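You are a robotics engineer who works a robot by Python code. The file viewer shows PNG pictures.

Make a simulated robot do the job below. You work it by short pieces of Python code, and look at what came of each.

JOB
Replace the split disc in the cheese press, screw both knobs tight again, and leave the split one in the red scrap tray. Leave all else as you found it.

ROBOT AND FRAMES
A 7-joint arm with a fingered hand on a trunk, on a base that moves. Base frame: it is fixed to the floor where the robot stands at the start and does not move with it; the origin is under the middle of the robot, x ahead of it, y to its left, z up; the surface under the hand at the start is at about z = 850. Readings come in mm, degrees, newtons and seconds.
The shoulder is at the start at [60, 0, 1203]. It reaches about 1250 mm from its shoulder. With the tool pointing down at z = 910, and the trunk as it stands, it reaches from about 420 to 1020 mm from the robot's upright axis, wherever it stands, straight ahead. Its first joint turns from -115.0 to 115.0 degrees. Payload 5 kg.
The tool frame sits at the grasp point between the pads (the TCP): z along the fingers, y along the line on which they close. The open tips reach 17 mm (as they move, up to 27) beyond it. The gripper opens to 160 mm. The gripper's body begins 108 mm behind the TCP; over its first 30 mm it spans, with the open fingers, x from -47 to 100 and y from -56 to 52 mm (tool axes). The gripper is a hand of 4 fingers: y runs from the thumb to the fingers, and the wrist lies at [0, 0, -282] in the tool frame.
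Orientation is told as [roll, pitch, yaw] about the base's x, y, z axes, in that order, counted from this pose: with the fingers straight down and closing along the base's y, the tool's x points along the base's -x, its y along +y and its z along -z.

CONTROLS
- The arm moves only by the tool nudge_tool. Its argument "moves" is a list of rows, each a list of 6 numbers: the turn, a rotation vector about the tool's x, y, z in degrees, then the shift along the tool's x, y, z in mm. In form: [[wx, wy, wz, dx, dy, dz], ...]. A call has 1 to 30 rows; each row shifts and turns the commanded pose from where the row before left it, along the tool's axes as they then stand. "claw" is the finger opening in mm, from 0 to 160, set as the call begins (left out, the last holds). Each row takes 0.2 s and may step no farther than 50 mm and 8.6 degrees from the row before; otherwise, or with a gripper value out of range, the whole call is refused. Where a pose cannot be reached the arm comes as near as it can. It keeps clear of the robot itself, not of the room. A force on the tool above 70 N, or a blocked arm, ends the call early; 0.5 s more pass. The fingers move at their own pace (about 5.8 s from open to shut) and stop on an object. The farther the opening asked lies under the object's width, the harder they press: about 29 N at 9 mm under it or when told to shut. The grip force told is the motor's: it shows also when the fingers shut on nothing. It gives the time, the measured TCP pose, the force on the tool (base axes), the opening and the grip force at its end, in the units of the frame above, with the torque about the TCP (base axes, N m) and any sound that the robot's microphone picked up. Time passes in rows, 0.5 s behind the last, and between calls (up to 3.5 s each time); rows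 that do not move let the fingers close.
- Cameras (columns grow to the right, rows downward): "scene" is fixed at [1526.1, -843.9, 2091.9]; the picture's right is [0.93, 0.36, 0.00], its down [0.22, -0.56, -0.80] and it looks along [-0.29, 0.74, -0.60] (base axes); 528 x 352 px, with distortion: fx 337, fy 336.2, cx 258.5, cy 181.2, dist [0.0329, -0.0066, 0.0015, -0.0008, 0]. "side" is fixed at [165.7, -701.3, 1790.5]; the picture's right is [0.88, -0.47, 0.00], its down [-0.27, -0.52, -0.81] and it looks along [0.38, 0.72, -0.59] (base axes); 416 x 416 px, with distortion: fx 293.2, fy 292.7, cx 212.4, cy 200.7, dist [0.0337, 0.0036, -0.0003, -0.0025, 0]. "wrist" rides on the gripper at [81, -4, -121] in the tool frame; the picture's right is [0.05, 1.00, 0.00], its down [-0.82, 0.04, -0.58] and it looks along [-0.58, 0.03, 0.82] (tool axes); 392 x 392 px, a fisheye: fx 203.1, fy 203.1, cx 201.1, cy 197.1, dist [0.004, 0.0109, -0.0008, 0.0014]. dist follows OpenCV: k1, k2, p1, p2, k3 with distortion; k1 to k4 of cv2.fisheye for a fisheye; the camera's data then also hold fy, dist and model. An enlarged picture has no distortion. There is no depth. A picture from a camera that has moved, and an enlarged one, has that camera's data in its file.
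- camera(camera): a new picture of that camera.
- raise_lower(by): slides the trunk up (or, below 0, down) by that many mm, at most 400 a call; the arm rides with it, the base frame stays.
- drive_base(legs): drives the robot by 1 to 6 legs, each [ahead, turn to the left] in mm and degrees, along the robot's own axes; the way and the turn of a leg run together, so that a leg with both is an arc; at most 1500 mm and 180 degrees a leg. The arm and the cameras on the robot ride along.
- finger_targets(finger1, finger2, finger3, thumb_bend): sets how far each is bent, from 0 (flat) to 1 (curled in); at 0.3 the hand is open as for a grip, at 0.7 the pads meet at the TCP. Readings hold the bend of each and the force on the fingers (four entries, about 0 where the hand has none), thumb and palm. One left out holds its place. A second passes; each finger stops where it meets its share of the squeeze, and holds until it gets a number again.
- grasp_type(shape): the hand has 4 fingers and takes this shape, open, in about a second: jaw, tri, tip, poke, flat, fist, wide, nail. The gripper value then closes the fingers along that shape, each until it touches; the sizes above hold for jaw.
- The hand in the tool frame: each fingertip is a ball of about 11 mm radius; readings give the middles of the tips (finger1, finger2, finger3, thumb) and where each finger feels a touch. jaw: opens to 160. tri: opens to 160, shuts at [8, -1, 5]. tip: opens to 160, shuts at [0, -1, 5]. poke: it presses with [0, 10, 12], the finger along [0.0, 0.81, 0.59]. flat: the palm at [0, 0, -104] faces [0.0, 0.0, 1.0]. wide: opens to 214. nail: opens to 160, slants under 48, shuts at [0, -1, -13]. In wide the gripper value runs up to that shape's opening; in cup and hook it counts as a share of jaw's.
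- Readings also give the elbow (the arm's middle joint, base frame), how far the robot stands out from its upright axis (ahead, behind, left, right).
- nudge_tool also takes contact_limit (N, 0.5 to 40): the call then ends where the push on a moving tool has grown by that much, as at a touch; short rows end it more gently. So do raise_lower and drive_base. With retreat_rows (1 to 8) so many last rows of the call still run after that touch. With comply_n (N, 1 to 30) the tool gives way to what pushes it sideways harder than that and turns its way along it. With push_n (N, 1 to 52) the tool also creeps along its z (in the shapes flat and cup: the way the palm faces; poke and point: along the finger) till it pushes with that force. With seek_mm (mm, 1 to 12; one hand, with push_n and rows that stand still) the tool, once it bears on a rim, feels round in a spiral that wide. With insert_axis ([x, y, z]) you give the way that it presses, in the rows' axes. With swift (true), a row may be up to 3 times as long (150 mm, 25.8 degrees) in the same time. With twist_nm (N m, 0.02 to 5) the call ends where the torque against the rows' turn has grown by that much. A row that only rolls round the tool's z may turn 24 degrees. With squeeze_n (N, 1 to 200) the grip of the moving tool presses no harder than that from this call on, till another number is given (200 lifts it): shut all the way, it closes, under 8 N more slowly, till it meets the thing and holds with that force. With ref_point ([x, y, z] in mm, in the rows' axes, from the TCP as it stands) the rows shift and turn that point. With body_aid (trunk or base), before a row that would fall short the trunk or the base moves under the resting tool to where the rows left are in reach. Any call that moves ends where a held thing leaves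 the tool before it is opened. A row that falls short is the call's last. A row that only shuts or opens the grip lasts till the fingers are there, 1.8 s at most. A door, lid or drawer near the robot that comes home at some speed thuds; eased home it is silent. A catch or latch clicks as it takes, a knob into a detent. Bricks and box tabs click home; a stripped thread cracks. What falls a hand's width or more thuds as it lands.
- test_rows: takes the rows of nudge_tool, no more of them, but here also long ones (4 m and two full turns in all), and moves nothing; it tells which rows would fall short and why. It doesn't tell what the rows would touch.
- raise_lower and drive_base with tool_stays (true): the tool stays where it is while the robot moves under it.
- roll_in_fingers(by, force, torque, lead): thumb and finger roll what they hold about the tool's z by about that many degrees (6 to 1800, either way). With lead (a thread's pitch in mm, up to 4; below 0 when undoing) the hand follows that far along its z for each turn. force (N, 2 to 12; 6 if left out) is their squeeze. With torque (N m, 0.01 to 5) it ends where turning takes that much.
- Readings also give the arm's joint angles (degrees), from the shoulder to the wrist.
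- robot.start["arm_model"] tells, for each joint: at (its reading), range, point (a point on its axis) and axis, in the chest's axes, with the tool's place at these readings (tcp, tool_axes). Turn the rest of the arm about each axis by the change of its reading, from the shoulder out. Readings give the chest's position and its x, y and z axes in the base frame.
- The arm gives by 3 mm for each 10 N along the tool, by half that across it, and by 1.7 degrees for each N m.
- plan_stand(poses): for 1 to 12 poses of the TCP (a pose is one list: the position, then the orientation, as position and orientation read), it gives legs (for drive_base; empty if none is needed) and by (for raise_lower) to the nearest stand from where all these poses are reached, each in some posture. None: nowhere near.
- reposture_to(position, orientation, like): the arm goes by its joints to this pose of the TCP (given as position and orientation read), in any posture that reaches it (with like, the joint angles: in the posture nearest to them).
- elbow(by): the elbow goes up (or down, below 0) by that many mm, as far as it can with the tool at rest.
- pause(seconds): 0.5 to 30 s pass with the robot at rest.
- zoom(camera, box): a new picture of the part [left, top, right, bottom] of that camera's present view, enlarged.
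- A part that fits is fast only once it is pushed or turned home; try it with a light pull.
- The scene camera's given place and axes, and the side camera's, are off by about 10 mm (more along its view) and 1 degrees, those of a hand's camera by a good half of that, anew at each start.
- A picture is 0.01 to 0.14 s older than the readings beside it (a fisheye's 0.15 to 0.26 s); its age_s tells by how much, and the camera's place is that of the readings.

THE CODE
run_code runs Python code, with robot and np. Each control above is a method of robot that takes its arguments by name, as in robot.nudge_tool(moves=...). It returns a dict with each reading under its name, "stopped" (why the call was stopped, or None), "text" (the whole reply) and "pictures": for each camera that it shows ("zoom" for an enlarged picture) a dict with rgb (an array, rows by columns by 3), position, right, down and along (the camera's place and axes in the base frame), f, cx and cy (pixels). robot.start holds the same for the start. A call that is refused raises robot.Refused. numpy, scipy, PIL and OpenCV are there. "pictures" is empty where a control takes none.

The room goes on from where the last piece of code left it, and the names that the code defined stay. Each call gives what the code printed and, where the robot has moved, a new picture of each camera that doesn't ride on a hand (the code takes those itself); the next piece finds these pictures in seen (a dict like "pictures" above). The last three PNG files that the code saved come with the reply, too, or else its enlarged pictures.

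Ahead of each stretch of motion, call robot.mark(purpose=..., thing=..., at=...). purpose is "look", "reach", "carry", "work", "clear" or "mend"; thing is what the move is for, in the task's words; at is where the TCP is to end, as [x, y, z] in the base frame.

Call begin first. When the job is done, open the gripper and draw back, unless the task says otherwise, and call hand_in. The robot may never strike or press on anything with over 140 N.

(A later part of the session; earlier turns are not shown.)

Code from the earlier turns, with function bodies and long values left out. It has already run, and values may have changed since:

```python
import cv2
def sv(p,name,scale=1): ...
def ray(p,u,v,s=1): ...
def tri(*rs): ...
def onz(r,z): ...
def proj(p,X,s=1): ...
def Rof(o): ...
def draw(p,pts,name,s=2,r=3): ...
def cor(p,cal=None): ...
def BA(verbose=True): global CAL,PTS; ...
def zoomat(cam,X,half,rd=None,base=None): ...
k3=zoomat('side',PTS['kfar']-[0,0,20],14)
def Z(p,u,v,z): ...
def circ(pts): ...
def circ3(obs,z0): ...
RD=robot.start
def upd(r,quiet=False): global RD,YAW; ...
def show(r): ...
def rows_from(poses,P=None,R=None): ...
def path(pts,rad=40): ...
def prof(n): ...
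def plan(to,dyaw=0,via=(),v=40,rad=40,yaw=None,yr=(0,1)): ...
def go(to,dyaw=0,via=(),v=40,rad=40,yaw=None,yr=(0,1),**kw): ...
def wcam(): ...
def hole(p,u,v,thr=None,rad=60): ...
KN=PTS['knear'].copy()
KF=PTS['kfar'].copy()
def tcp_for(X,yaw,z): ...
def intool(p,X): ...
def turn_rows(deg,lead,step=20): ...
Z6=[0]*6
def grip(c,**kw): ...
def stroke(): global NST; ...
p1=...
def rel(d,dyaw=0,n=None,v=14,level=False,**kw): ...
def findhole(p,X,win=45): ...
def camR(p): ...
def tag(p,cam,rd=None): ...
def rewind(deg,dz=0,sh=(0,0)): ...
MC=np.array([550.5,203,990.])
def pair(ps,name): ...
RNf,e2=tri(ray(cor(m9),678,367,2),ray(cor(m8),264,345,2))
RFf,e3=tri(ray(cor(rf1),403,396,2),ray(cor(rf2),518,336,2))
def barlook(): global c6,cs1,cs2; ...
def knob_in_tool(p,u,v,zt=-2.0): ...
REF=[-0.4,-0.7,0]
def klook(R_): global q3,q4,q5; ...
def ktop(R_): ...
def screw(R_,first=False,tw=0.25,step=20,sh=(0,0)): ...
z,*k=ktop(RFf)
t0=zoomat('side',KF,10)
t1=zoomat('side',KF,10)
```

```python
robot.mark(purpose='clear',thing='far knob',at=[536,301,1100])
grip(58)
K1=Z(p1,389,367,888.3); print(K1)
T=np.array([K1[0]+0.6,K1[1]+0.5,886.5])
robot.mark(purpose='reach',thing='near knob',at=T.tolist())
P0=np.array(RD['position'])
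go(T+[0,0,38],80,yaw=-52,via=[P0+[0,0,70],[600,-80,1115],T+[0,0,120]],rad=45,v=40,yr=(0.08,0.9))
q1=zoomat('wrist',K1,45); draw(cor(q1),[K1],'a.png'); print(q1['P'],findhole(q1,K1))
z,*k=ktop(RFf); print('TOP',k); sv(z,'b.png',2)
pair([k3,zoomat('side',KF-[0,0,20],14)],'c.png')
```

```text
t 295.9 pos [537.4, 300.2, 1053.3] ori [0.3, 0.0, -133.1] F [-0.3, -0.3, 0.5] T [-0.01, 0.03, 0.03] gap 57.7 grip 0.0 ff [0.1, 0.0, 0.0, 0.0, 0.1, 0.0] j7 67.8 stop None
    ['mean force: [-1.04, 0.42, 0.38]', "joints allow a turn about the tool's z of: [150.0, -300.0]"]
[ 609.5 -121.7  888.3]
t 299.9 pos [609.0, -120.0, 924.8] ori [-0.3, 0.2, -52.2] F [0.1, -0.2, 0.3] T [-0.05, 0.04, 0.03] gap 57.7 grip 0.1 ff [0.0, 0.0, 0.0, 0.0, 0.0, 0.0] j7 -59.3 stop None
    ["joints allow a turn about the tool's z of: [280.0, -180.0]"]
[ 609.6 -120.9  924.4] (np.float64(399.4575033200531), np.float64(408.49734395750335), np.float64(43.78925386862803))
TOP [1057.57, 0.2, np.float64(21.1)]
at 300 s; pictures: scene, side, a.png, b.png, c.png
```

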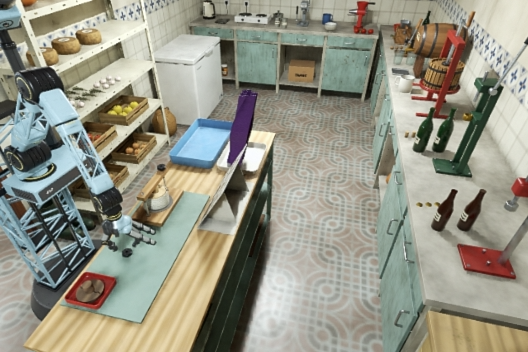

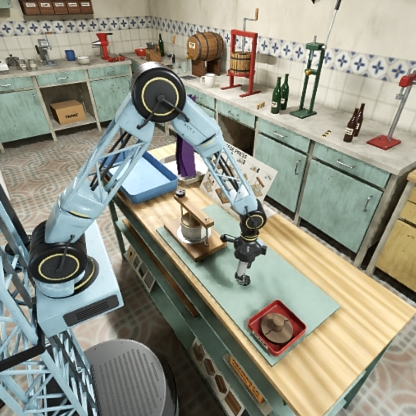

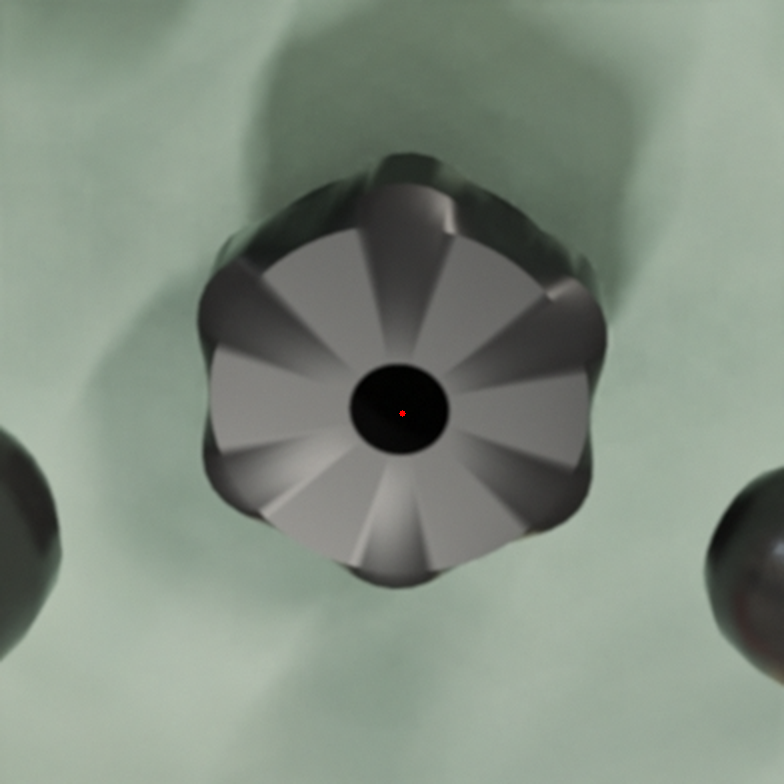

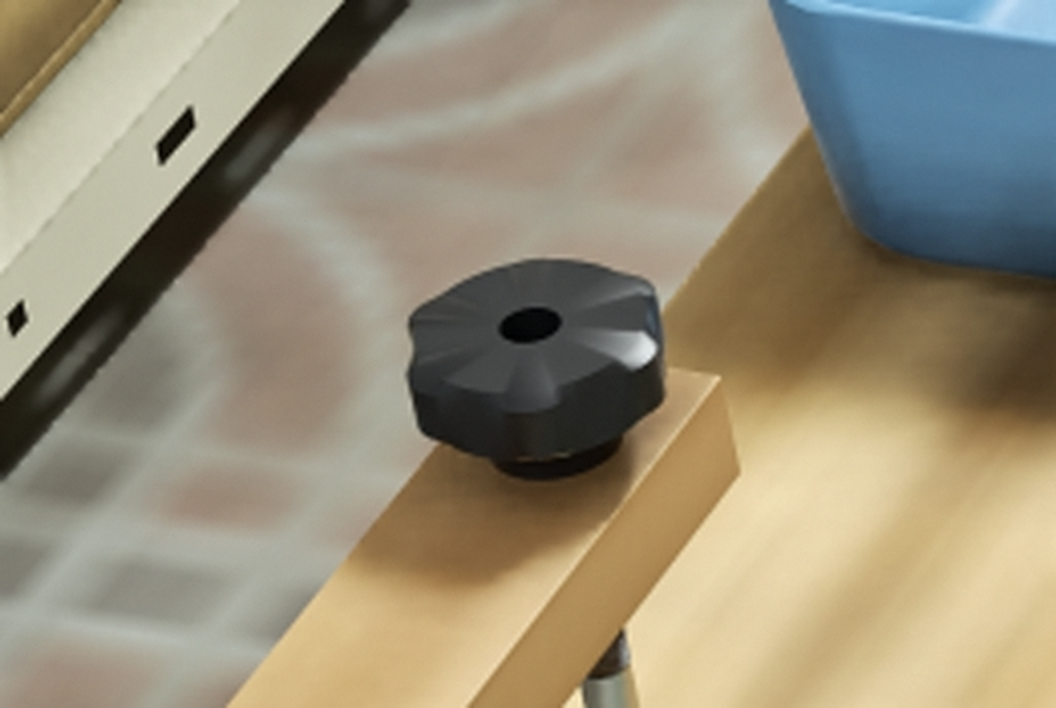

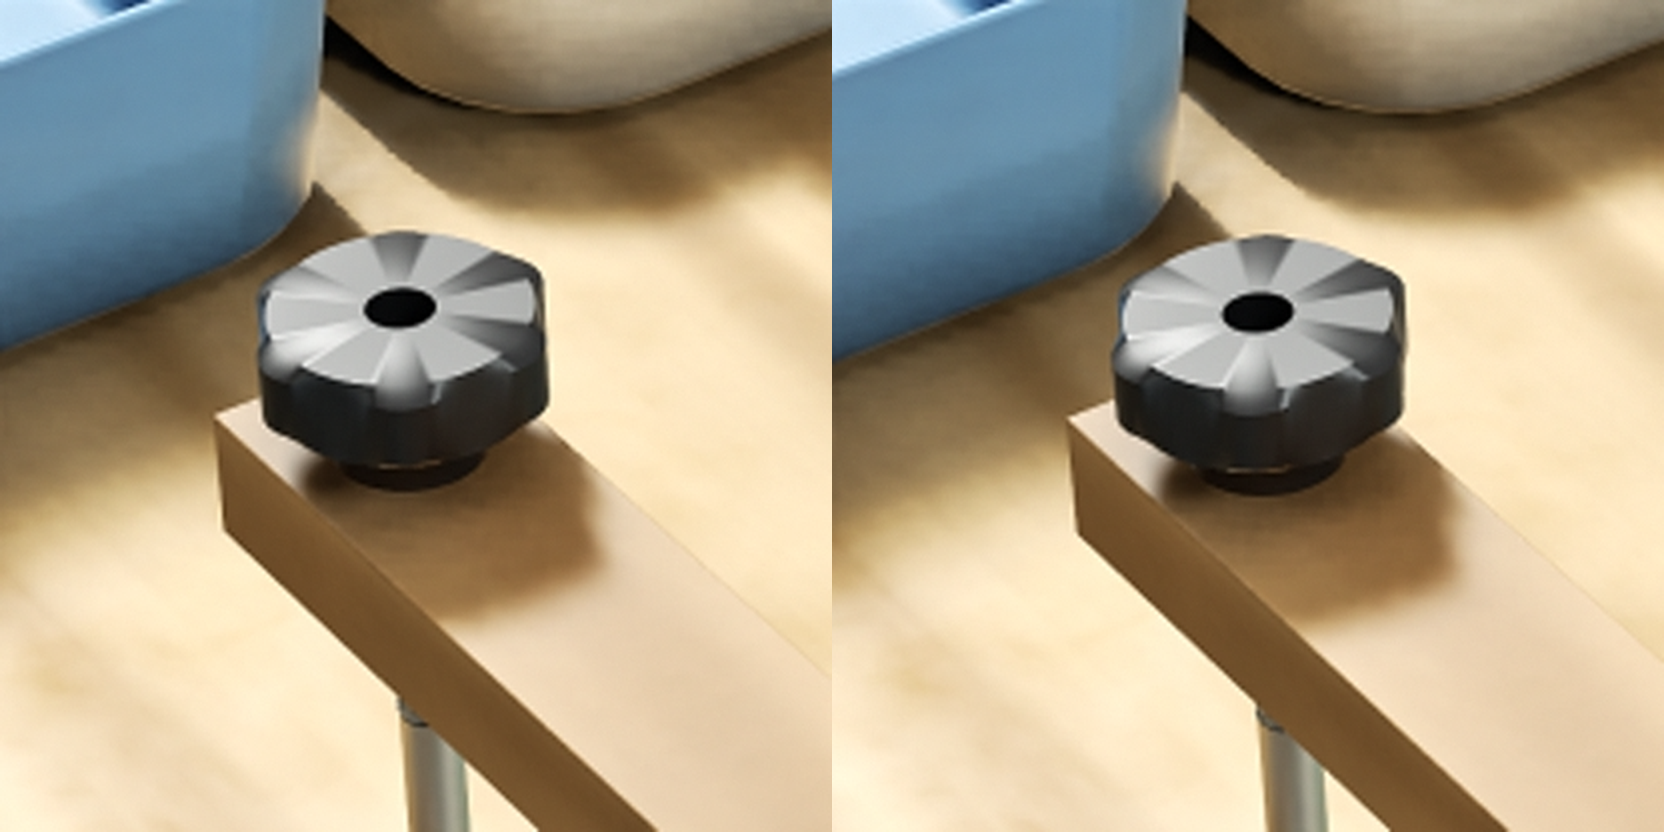

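```python
X=Z(q1,399.5,408.5,888.3); print(intool(q1,X))
d=X-(q1['P']+q1['R']@np.array([0.5,-0.8,-2.0])); d[2]+=0.5; print(d)
rel(d,v=15,claw=54)
r=grip(30); print(r['fingertips'])
q2=zoomat('wrist',K1,45); sv(q2,'a.png',2)
u,v,rr=findhole(q2,K1); kt=knob_in_tool(q2,u,v); print(u,v,rr/q2['f'],kt)
f1=zoomat('scene',RNf+[0,0,5],12); f2=zoomat('side',RNf+[0,0,5],14); draw(cor(f1),[RNf],'b.png',r=2);draw(cor(f2),[RNf],'c.png',r=2)
```

```text
[-0.1 -0.7 36.1]
[  0.2  -0.4 -37.6]
t 301.1 pos [609.5, -119.3, 886.8] ori [-0.3, 0.2, -52.2] F [0.8, 0.2, -0.9] T [-0.02, 0.04, -0.01] gap 54.6 grip 0.1 ff [0.0, 0.1, 0.0, 0.1, 0.1, 0.0] j7 -59.7 stop None
    ["joints allow a turn about the tool's z of: [280.0, -180.0]"]
t 302.4 pos [609.5, -119.3, 887.1] ori [-0.3, 0.1, -52.2] F [1.4, -0.3, 0.7] T [-0.01, 0.0, 0.02] gap 42.5 grip 29.0 ff [0.0, 25.8, 0.0, 0.0, 25.5, 0.0] j7 -59.7 stop None
    ['mean force: [-0.15, -0.13, 0.2]', 'touch: [-, [-2.3, 23.1, 5.1], -, [-1.8, -21.9, 2.4]]', "joints allow a turn about the tool's z of: [280.0, -180.0]"]
[[30.6, 110.8, -4.3], [0.5, 29.8, 4.8], [-30.1, 111.1, -4.7], [0.0, -31.9, 3.8]]
406.3565555047967 423.2747830059388 0.06243282200897777 [-1.8  0.1 -2. ]
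at 302 s; pictures: scene, side, a.png, b.png, c.png
```

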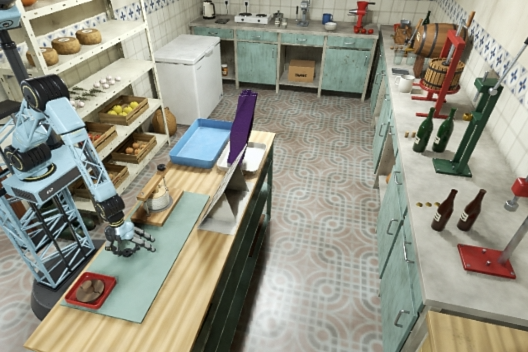

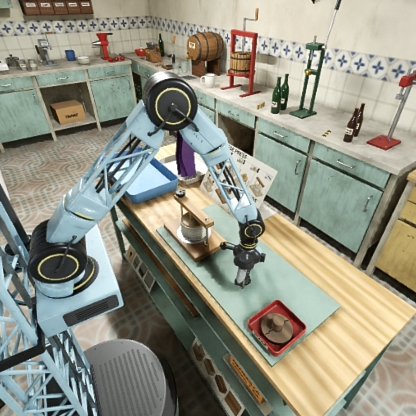

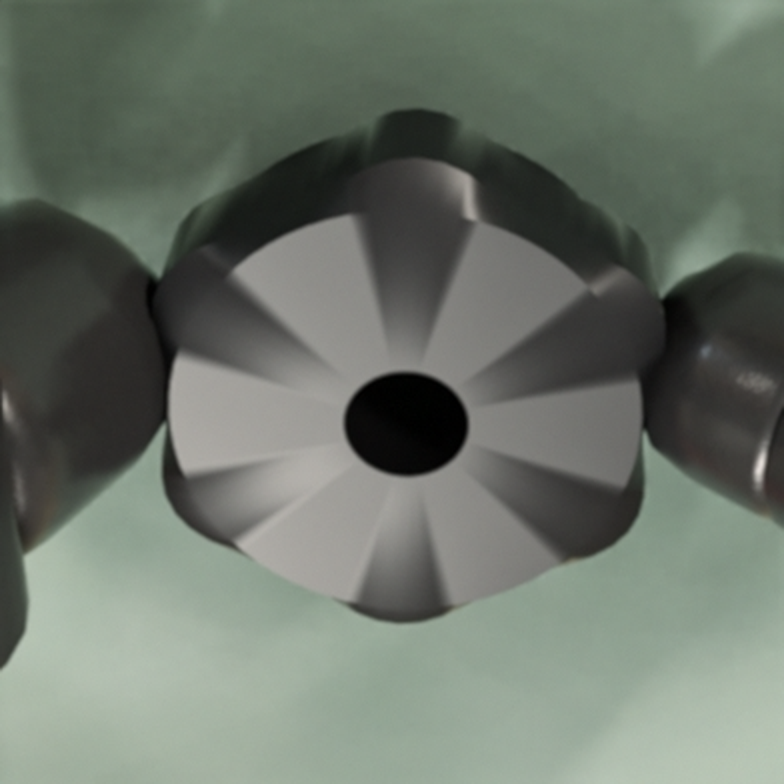

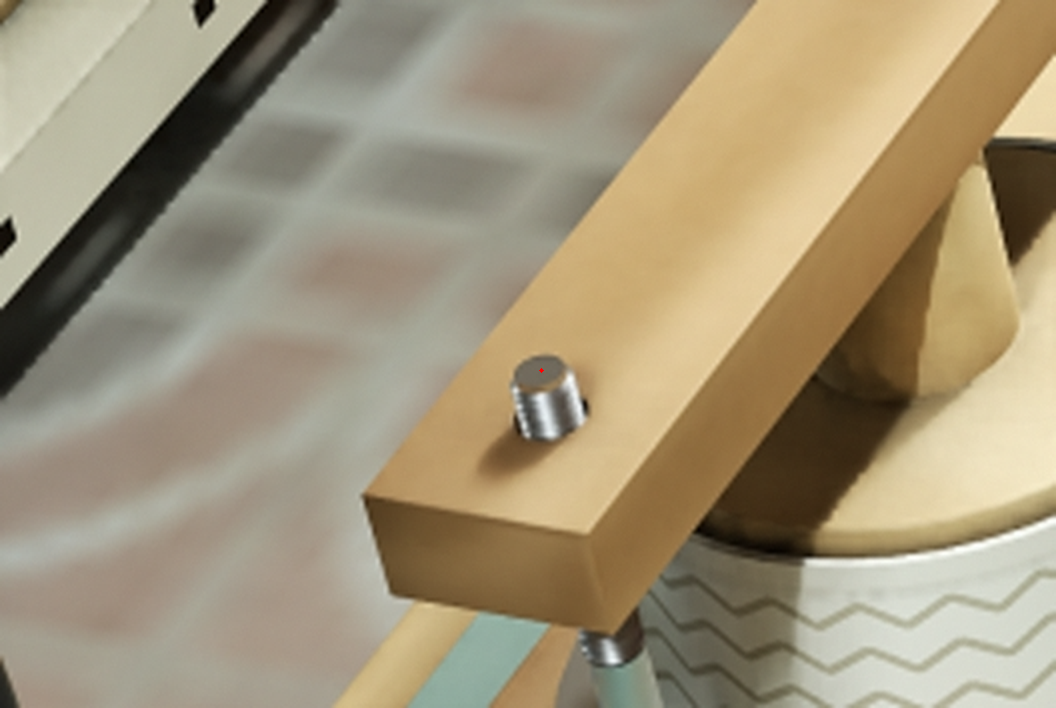

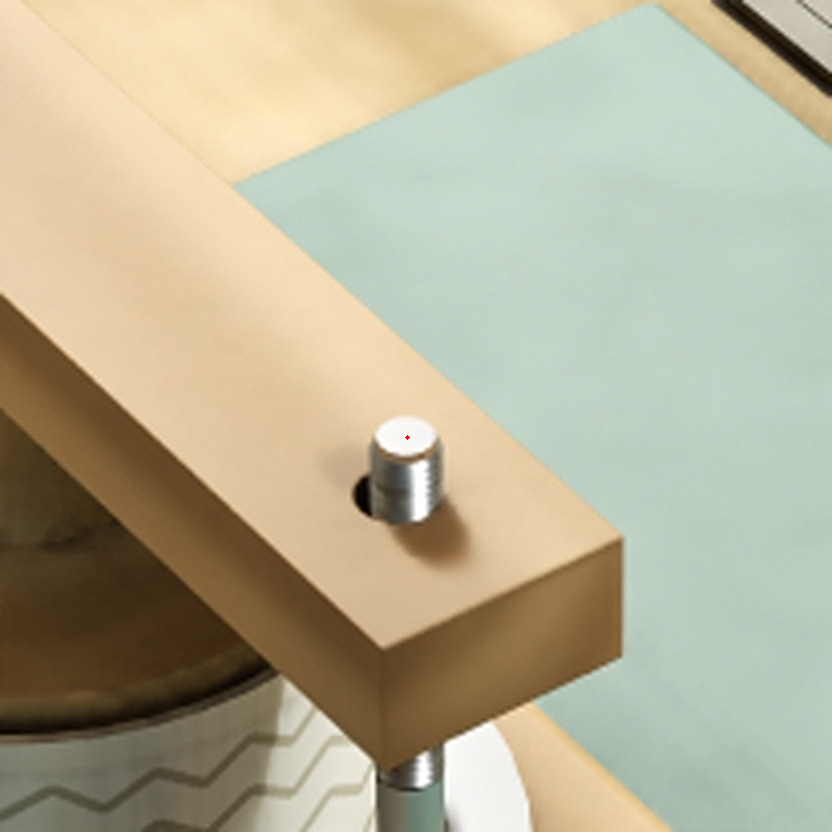

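```python
REF=[-1.8,-0.2,0]
T=np.array([564.4,103.6,1067.])-Rof([0,0,68])@np.array(REF)
robot.mark(purpose='carry',thing='near knob',at=(T-[0,0,5]).tolist())
P0=np.array(RD['position'])
go(T+[0,0,14],120,yaw=68,via=[P0+[0,0,110],[595,-50,1118],T+[0,0,58]],rad=45,v=36,yr=(0.1,0.92))
upd(robot.nudge_tool(moves=[[0,0,0,0,0,d] for d in (3,2.5,2,1.5)],contact_limit=3))
klook(RNf)
```

```text
t 306.7 pos [563.2, 100.2, 1082.7] ori [-0.1, -0.1, 68.3] F [0.2, -0.4, -0.6] T [-0.02, -0.02, -0.03] gap 42.3 grip 29.2 ff [0.0, 25.6, 0.1, 0.0, 25.3, 0.0] j7 -140.0 stop None
    ['touch: [-, [-2.5, 22.9, 4.9], -, [-2.8, -23.1, 3.2]]', "joints allow a turn about the tool's z of: [360.0, -90.0]"]
t 307.9 pos [563.8, 99.9, 1072.0] ori [-0.1, -0.2, 68.3] F [0.5, 0.6, -0.3] T [-0.02, 0.03, 0.02] gap 42.3 grip 28.7 ff [0.1, 25.6, 0.1, 0.1, 25.2, 0.0] j7 -139.6 stop None
    ['touch: [-, [-1.8, 22.8, 5.6], -, [-1.3, -23.2, 3.1]]', "joints allow a turn about the tool's z of: [360.0, -90.0]"]
[ 563.5   99.7 1071. ]
at 308 s; pictures: scene, side, a.png, b.png, c.png
```

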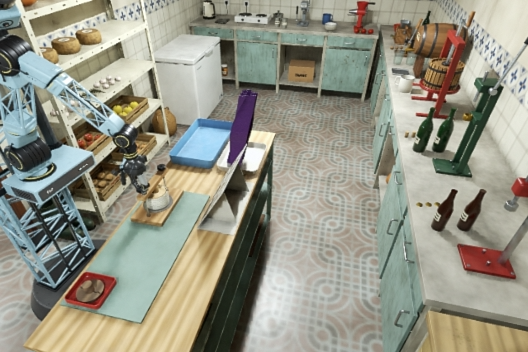

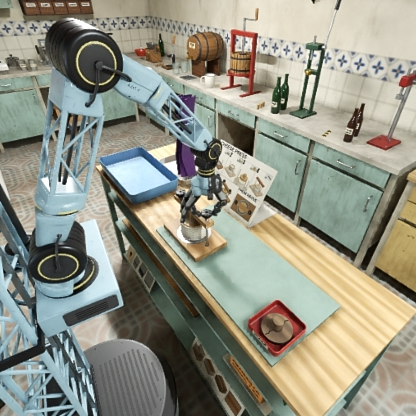

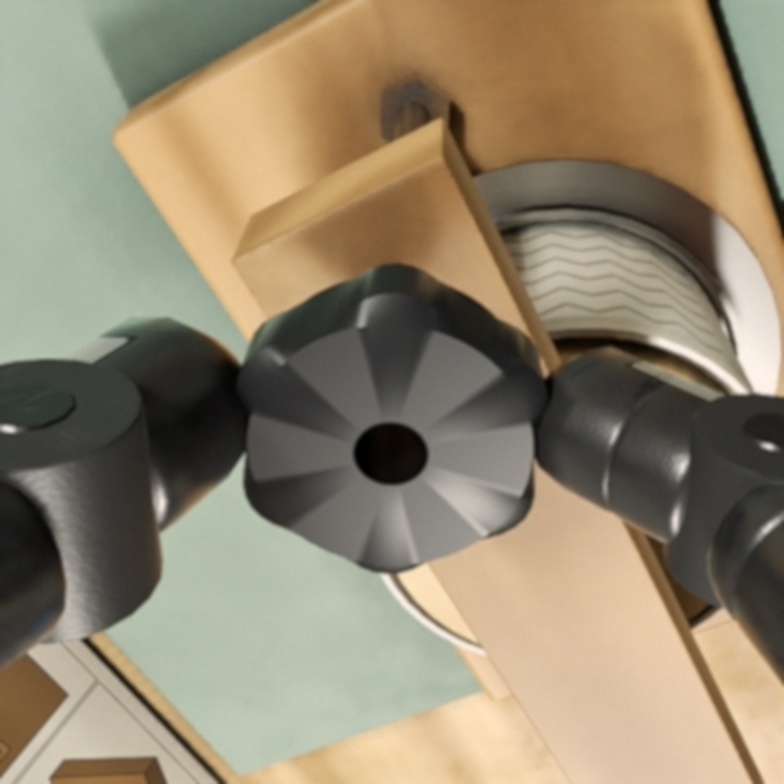

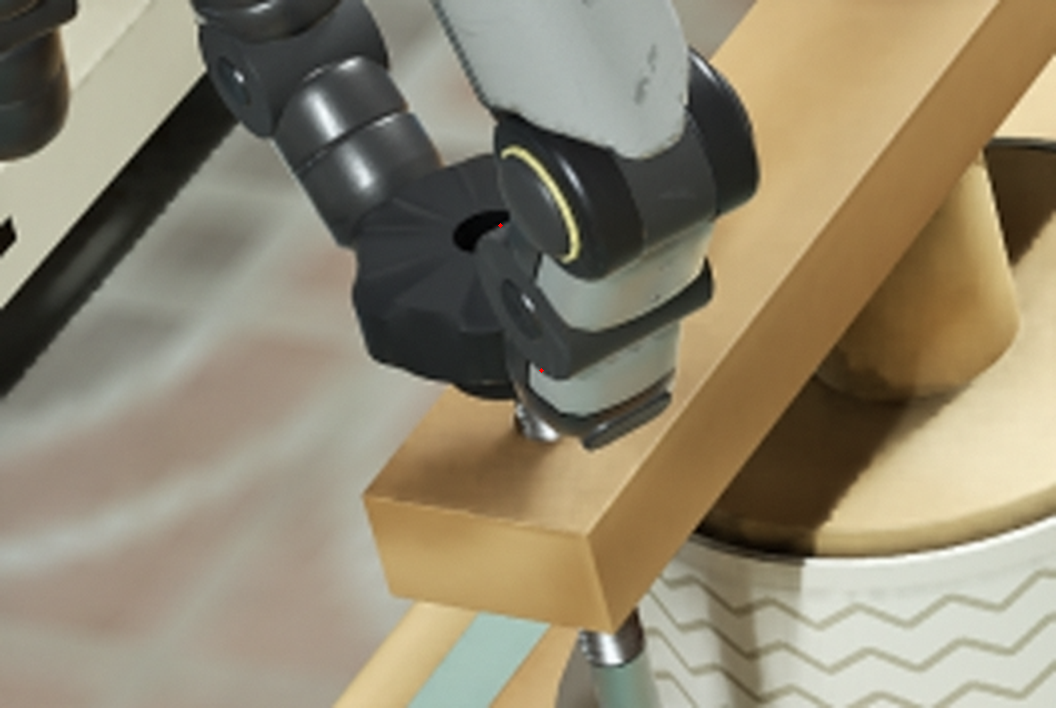

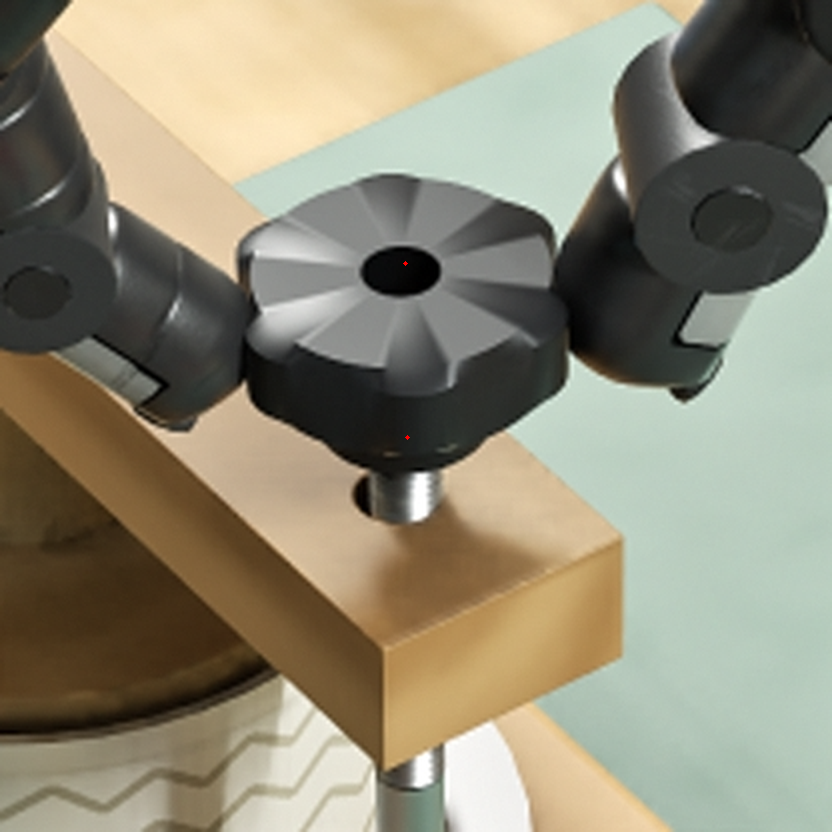

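```python
Hk,e=tri(ray(cor(q4),487,231,2),ray(cor(q5),401,271,2)); print(Hk,e,RNf-Hk)
dt=Rof(RD['orientation']).T@((RNf-Hk)*[1,1,0])
o4,o5=q4,q5
upd(robot.nudge_tool(moves=[[0,0,0,dt[0]/2,dt[1]/2,1.5]]*2,contact_limit=3))
klook(RNf)
def shift(a,b,box):
    x0,y0,x1,y1=[v//2 for v in box]; f=lambda p:cv2.resize(p['rgb'].astype(np.float32).mean(2),None,fx=4,fy=4,interpolation=cv2.INTER_CUBIC)
    m=cv2.matchTemplate(f(b),f(a)[y0*4:y1*4,x0*4:x1*4],cv2.TM_CCOEFF_NORMED); j,i=np.unravel_index(m.argmax(),m.shape); return np.array([i-x0*4,j-y0*4])/2
s4=shift(o4,q4,(370,130,620,330)); s5=shift(o5,q5,(280,200,520,400)); print(s4,s5)
Hk,e=tri(ray(cor(q4),*(s4+[487,231]),2),ray(cor(q5),*(s5+[401,271]),2)); print(Hk,e,RNf-Hk)
if np.linalg.norm((RNf-Hk)[:2])<1.5:
    dt=Rof(RD['orientation']).T@((RNf-Hk)*[1,1,0])
    upd(robot.nudge_tool(moves=[[0,0,0,dt[0],dt[1],1.2]]+[[0,0,0,0,0,1.2]]*8,contact_limit=4))
    klook(RNf)
    s4=shift(o4,q4,(370,130,620,330)); s5=shift(o5,q5,(280,200,520,400))
    Hk,e=tri(ray(cor(q4),*(s4+[487,231]),2),ray(cor(q5),*(s5+[401,271]),2)); print(Hk,e,RNf-Hk)
```

```text
[ 562.5  101.5 1073.2] [0.3, 0.3] [  1.3   1.6 -29.9]
t 308.8 pos [564.4, 102.2, 1068.8] ori [-0.1, -0.1, 68.3] F [0.4, 0.6, 0.2] T [0.03, 0.04, -0.02] gap 42.3 grip 29.4 ff [0.1, 25.6, 0.0, 0.0, 25.3, 0.1] j7 -139.3 stop None
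    ['touch: [-, [-1.7, 22.5, 5.2], -, [-1.9, -22.5, 3.0]]', "joints allow a turn about the tool's z of: [360.0, -80.0]"]
[ 564.4  101.6 1069.7]
[20.5  6.5] [7.5 1.5]
[ 564.4  103.3 1071. ] [0.3, 0.3] [ -0.7  -0.2 -27.7]
t 310.8 pos [562.5, 101.2, 1063.0] ori [0.0, -0.2, 68.2] F [3.5, 1.5, -2.8] T [0.04, 0.05, -0.03] gap 41.8 grip 28.6 ff [0.0, 24.5, 0.0, 0.0, 26.7, 0.0] j7 -139.1 stop stopped in row 8: the force on the tool changed by as much as was asked; the commanded pose now lies on the row's line, as far along as the tool got
    ['touch: [-, [-2.1, 22.9, 5.6], -, [-2.7, -23.4, 2.6]]', "joints allow a turn about the tool's z of: [360.0, -80.0]"]
[ 562.9  100.4 1063. ]
[ 562.8  102.3 1064.6] [0.4, 0.4] [  0.9   0.7 -21.4]
at 311 s; pictures: scene, side, a.png, b.png, c.png
```

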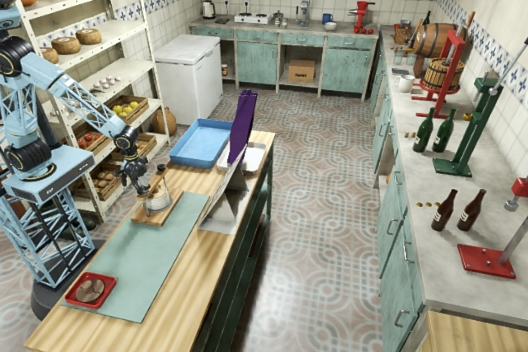

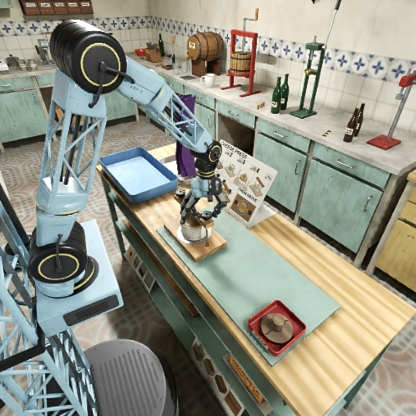

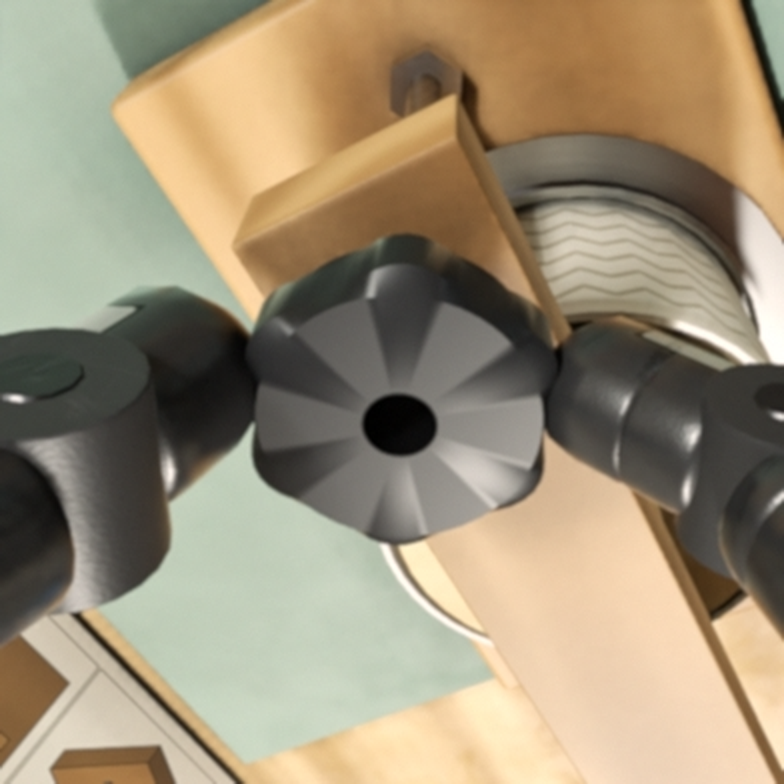

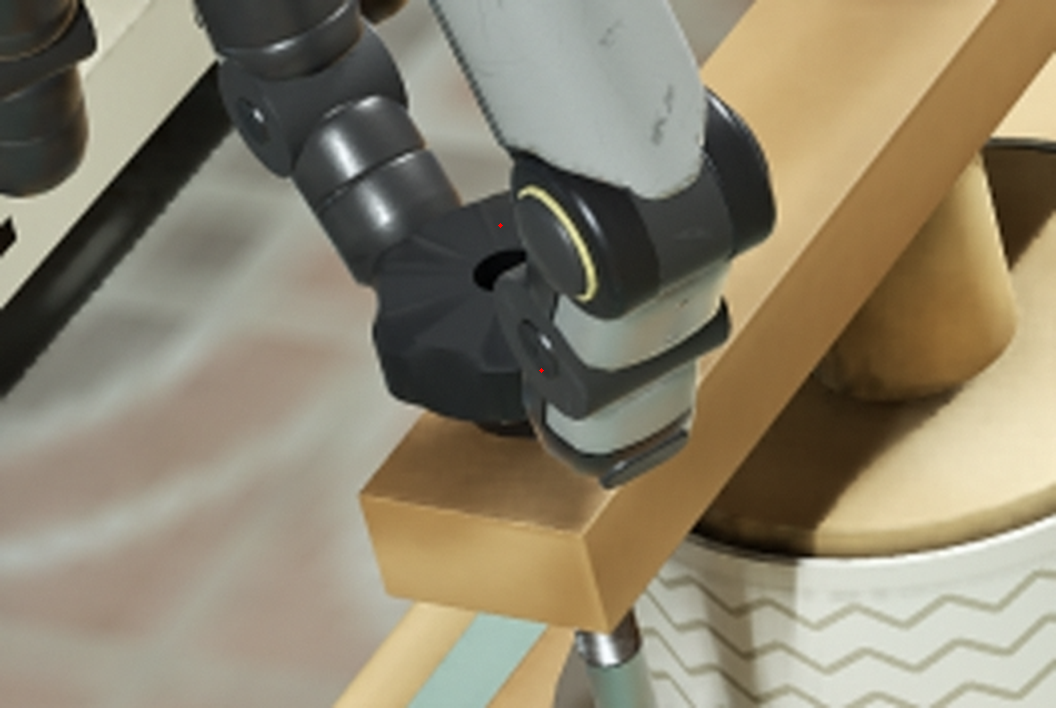

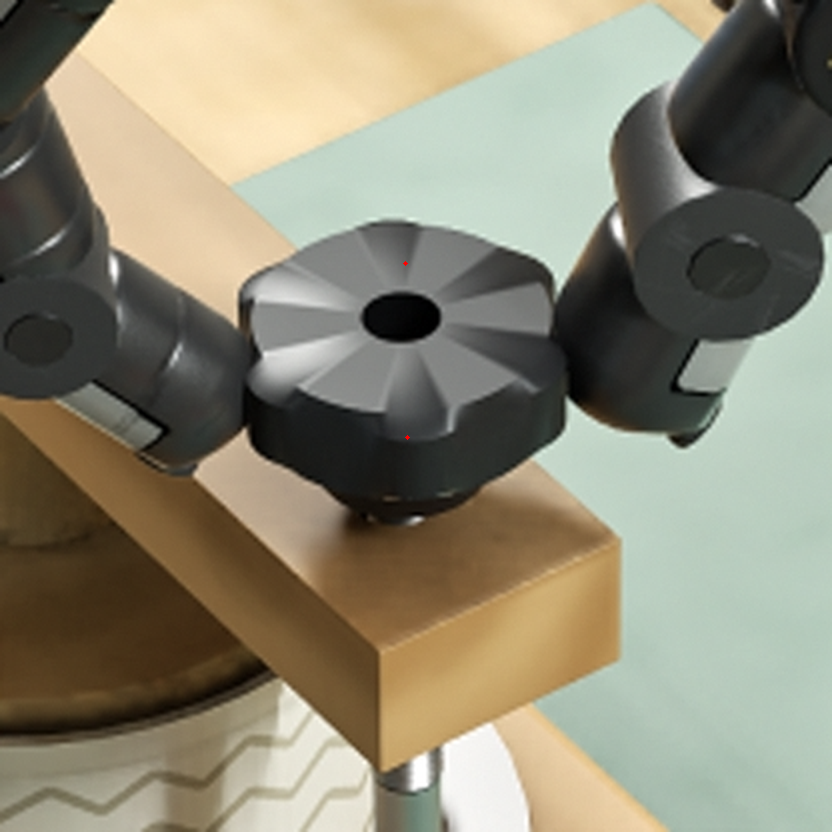

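```python
def ktop(R_):
    z=zoomat('side',R_+[0,0,5],14); u,v,rr=findhole(z,R_+[0,0,18],18); o,d=ray(cor(z),u,v,2)
    X,e=tri((o,d),(R_,np.array([0,0,1.]))); return z,round(float(X[2]),2),e[0]*2,round(rr,1)
print('TOP',ktop(RNf)[1:])
robot.mark(purpose='work',thing='near knob',at=[564,103,1055.5])
dt=Rof(RD['orientation']).T@np.array([0.9,0.5,0])
rows=turn_rows(300,1.5,18); rows[0][5]+=1.6; rows[0][3]+=dt[0]; rows[0][4]+=dt[1]
r=upd(robot.nudge_tool(moves=rows+[Z6]*2,ref_point=REF,twist_nm=0.3))
if not r['stopped'] and np.hypot(*r['mean force'][:2])<7:
    REF=[-0.3,-0.6,0]
    r=screw(RNf,True,sh=(-1.5,0.3))
sv(zoomat('scene',RNf+[0,0,5],12),'b.png',2);sv(zoomat('wrist',KN,60),'c.png',2)
```

```text
TOP (1064.14, 0.6, np.float64(28.6))
t 315.1 pos [566.4, 101.3, 1061.0] ori [-0.1, -0.1, 127.7] F [-1.2, 0.5, 5.6] T [-0.05, 0.03, 0.04] gap 41.8 grip 29.1 ff [0.0, 27.2, 0.0, 0.0, 25.3, 0.1] j7 132.4 stop None
    ['mean force: [-1.49, -0.42, 5.67]', 'touch: [-, [-2.3, 23.3, 4.1], -, [-3.3, -23.3, 3.6]]', "joints allow a turn about the tool's z of: [80.0, -360.0]"]
t 317.6 pos [566.4, 101.5, 1061.2] ori [-0.1, -0.1, 127.7] F [-0.1, -0.6, 0.0] T [0.01, 0.03, -0.01] gap 57.5 grip 0.0 ff [0.0, 0.0, 0.0, 0.0, 0.0, 0.0] j7 132.5 stop None
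    ['mean force: [-0.14, -0.04, 0.5]', "joints allow a turn about the tool's z of: [80.0, -360.0]"]
t 321.6 pos [564.9, 102.6, 1061.1] ori [-0.1, 0.1, 68.4] F [0.5, -0.8, 0.0] T [0.0, -0.01, -0.01] gap 57.6 grip 0.1 ff [0.0, 0.1, 0.0, 0.0, 0.1, 0.0] j7 -137.7 stop None
    ["joints allow a turn about the tool's z of: [360.0, -80.0]"]
t 322.9 pos [565.1, 102.6, 1060.6] ori [0.0, 0.0, 68.2] F [-0.6, -0.4, -0.3] T [0.03, 0.06, 0.04] gap 42.8 grip 29.2 ff [0.0, 26.8, 0.0, 0.0, 26.2, 0.0] j7 -137.6 stop None
    ['mean force: [-0.55, 0.16, 0.02]', 'touch: [-, [-0.8, 23.4, 5.3], -, [-0.3, -23.0, 2.2]]', "joints allow a turn about the tool's z of: [360.0, -80.0]"]
TOP [1062.93, 0.6, np.float64(28.5)]
t 327.0 pos [564.8, 102.6, 1058.6] ori [-0.2, -0.2, 128.1] F [-1.3, 2.1, -0.7] T [0.0, 0.01, 0.02] gap 42.0 grip 29.6 ff [0.0, 25.7, 0.0, 0.0, 26.6, 0.1] j7 132.2 stop None
    ['mean force: [-1.79, 2.45, 0.29]', 'touch: [-, [-0.7, 22.8, 4.8], -, [0.3, -23.0, 4.1]]', "joints allow a turn about the tool's z of: [80.0, -360.0]"]
at 327 s; pictures: scene, side, a.png, b.png, c.png
```

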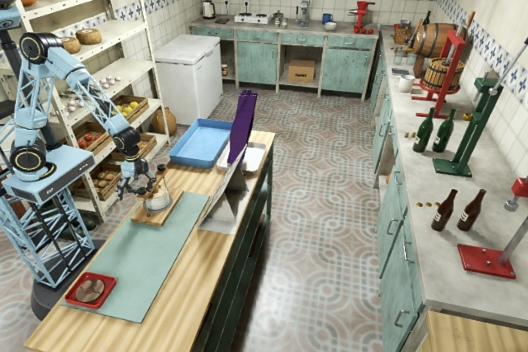

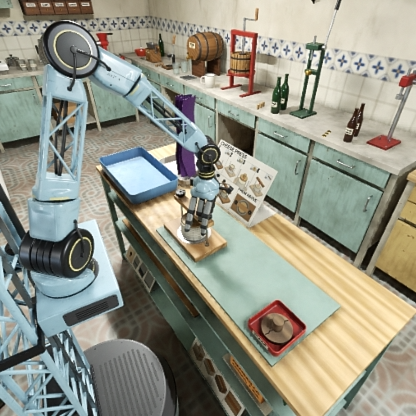

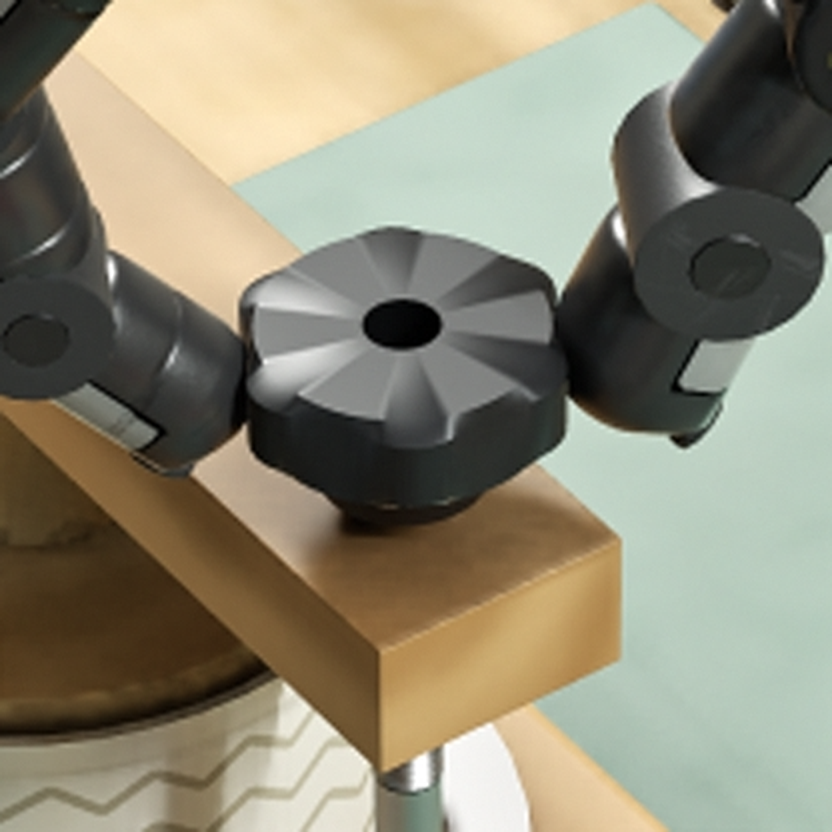

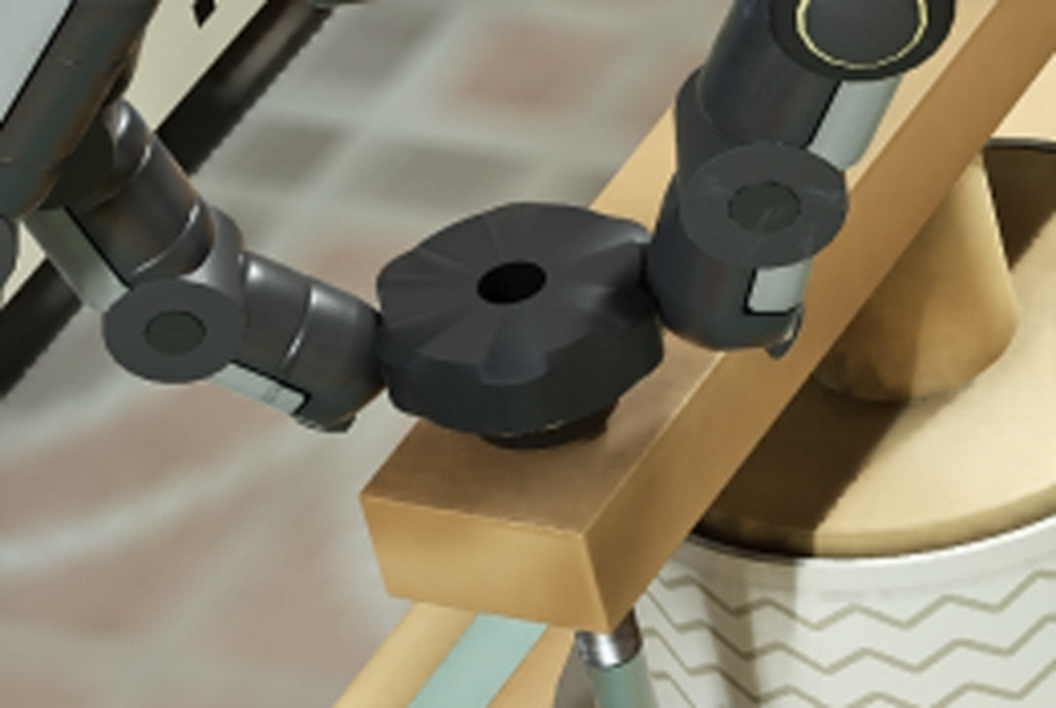

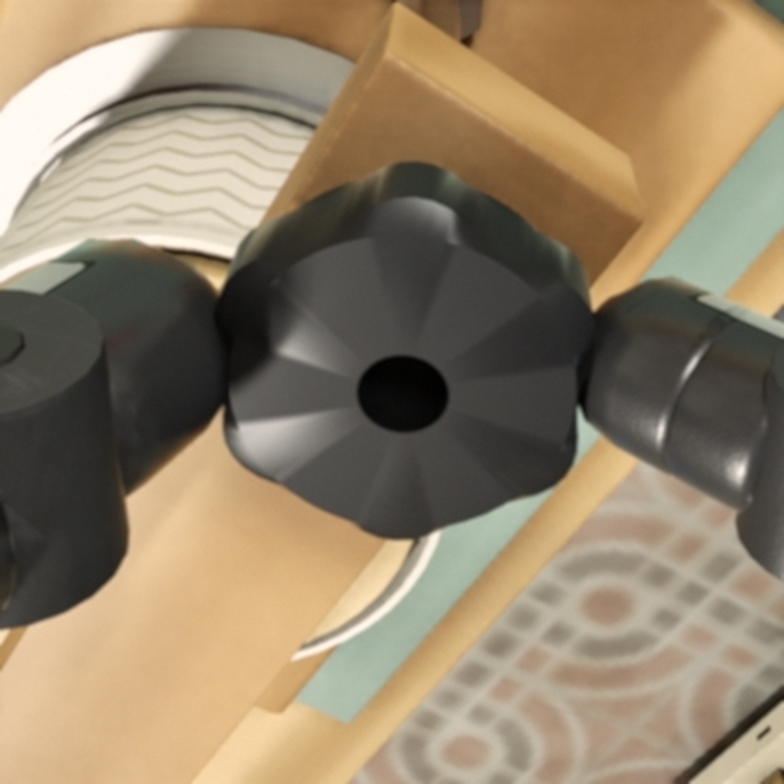

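```python
for i in range(2):
    r=screw(RNf)
    if r['stopped'] or np.linalg.norm(r['mean force'])>8: break
else:
    rewind(-300,-0.3)
    print('TOP',ktop(RNf)[1:])
    ds=[7,13]+[19]*9+[14,9,6,4]+[3]*13; print(sum(ds),len(ds))
    r=upd(robot.nudge_tool(moves=[[0,0,d,0,0,d/360*1.4] for d in ds]+[Z6]*2,ref_point=REF,twist_nm=0.6))
z,*k=ktop(RNf); print('TOP',k); sv(z,'a.png',2)
sv(zoomat('scene',MC+[0,0,20],28),'b.png',2);sv(zoomat('wrist',KN,60),'c.png',2)
```

```text
t 328.7 pos [565.5, 103.1, 1059.5] ori [-0.2, -0.2, 128.1] F [0.1, 0.2, 0.0] T [-0.01, 0.02, 0.0] gap 56.6 grip 0.0 ff [0.0, 0.0, 0.0, 0.0, 0.0, 0.0] j7 132.1 stop None
    ['mean force: [-0.64, 0.8, -0.24]', "joints allow a turn about the tool's z of: [80.0, -360.0]"]
t 332.6 pos [564.2, 103.8, 1059.3] ori [-0.1, -0.2, 68.3] F [-1.0, 0.5, -0.2] T [0.01, -0.02, -0.02] gap 56.6 grip 0.1 ff [0.1, 0.0, 0.0, 0.0, 0.0, 0.0] j7 -137.1 stop None
    ["joints allow a turn about the tool's z of: [360.0, -80.0]"]
t 333.9 pos [563.7, 104.4, 1058.3] ori [-0.1, -0.2, 68.3] F [0.6, 0.4, 1.4] T [0.0, 0.06, 0.03] gap 41.1 grip 29.2 ff [0.0, 26.0, 0.1, 0.1, 25.8, 0.0] j7 -137.0 stop None
    ['mean force: [-0.1, -0.01, 0.3]', 'touch: [-, [-1.3, 22.7, 5.9], -, [1.0, -23.4, 2.7]]', "joints allow a turn about the tool's z of: [360.0, -80.0]"]
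TOP [1061.67, 0.4, np.float64(28.7)]
t 338.1 pos [564.7, 102.6, 1056.5] ori [-0.2, 0.0, 128.1] F [-2.0, 2.0, 0.4] T [-0.04, 0.05, 0.0] gap 40.9 grip 28.9 ff [0.1, 26.3, 0.0, 0.0, 26.5, 0.0] j7 132.2 stop None
    ['mean force: [-2.22, 1.79, -0.2]', 'touch: [-, [-1.4, 23.4, 6.1], -, [1.4, -23.2, 2.5]]', "joints allow a turn about the tool's z of: [80.0, -360.0]"]
t 339.8 pos [566.0, 102.3, 1057.3] ori [-0.2, 0.0, 128.3] F [-0.1, -0.2, -0.1] T [-0.01, 0.0, 0.02] gap 57.1 grip 0.1 ff [0.0, 0.0, 0.1, 0.0, 0.1, 0.1] j7 131.9 stop None
    ['mean force: [-0.73, 0.79, -0.9]', "joints allow a turn about the tool's z of: [80.0, -360.0]"]
t 343.6 pos [564.1, 103.5, 1058.2] ori [0.0, 0.1, 68.4] F [0.4, 0.1, 0.9] T [-0.02, -0.02, 0.02] gap 57.1 grip 0.0 ff [0.0, 0.0, 0.0, 0.1, 0.1, 0.0] j7 -137.3 stop None
    ["joints allow a turn about the tool's z of: [360.0, -80.0]"]
t 345.3 pos [563.3, 103.5, 1057.1] ori [0.1, 0.0, 68.3] F [-0.1, -1.5, 0.1] T [-0.01, 0.03, -0.01] gap 41.6 grip 29.4 ff [0.1, 25.7, 0.1, 0.0, 26.0, 0.0] j7 -137.2 stop None
    ['mean force: [-0.09, -0.56, 0.19]', 'touch: [-, [-1.5, 23.3, 5.9], -, [0.9, -23.7, 3.1]]', "joints allow a turn about the tool's z of: [360.0, -80.0]"]
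TOP [1060.44, 0.2, np.float64(28.7)]
t 349.4 pos [564.1, 103.0, 1055.5] ori [0.0, 0.0, 128.2] F [-2.1, 0.4, -0.2] T [-0.02, 0.03, 0.05] gap 41.6 grip 29.4 ff [0.1, 27.0, 0.0, 0.1, 26.4, 0.0] j7 132.4 stop None
    ['mean force: [-1.25, -0.14, 0.34]', 'touch: [-, [-1.2, 22.4, 6.4], -, [1.4, -23.5, 3.0]]', "joints allow a turn about the tool's z of: [80.0, -360.0]"]
t 351.1 pos [564.5, 102.5, 1056.9] ori [0.1, 0.1, 128.3] F [0.4, 0.6, 0.2] T [0.01, -0.01, 0.01] gap 58.2 grip 0.2 ff [0.0, 0.0, 0.0, 0.0, 0.0, 0.0] j7 132.3 stop None
    ['mean force: [-0.59, 0.04, -0.79]', "joints allow a turn about the tool's z of: [80.0, -360.0]"]
t 355.1 pos [563.5, 103.6, 1056.4] ori [-0.1, 0.1, 68.2] F [0.0, -0.2, -1.3] T [0.02, 0.03, 0.04] gap 58.2 grip 0.1 ff [0.1, 0.1, 0.0, 0.1, 0.0, 0.1] j7 -136.7 stop None
    ["joints allow a turn about the tool's z of: [360.0, -80.0]"]
t 356.4 pos [564.9, 104.5, 1055.7] ori [0.0, 0.2, 68.3] F [-0.6, 0.9, -0.1] T [0.01, 0.04, 0.0] gap 42.1 grip 29.1 ff [0.0, 25.7, 0.0, 0.0, 25.4, 0.0] j7 -136.8 stop None
    ['mean force: [-0.21, -0.1, 0.17]', 'touch: [-, [-0.5, 22.6, 5.3], -, [1.7, -22.4, 2.8]]', "joints allow a turn about the tool's z of: [360.0, -80.0]"]
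TOP (1059.25, 0.2, np.float64(28.7))
263 28
t 362.0 pos [564.0, 102.9, 1055.1] ori [0.2, 0.2, -171.4] F [-1.3, -0.9, 0.2] T [-0.05, -0.03, 0.51] gap 42.4 grip 29.3 ff [0.0, 29.7, 0.0, 0.0, 28.9, 0.1] j7 80.3 stop stopped in row 22: the torque grew by the amount asked; the commanded pose is now the measured one
    ['touch: [-, [0.0, 22.8, 6.5], -, [1.2, -23.0, 2.9]]', "joints allow a turn about the tool's z of: [140.0, -330.0]"]
TOP [1056.14, 10.4, np.float64(84.8)]
at 362 s; pictures: scene, side, a.png, b.png, c.png
```

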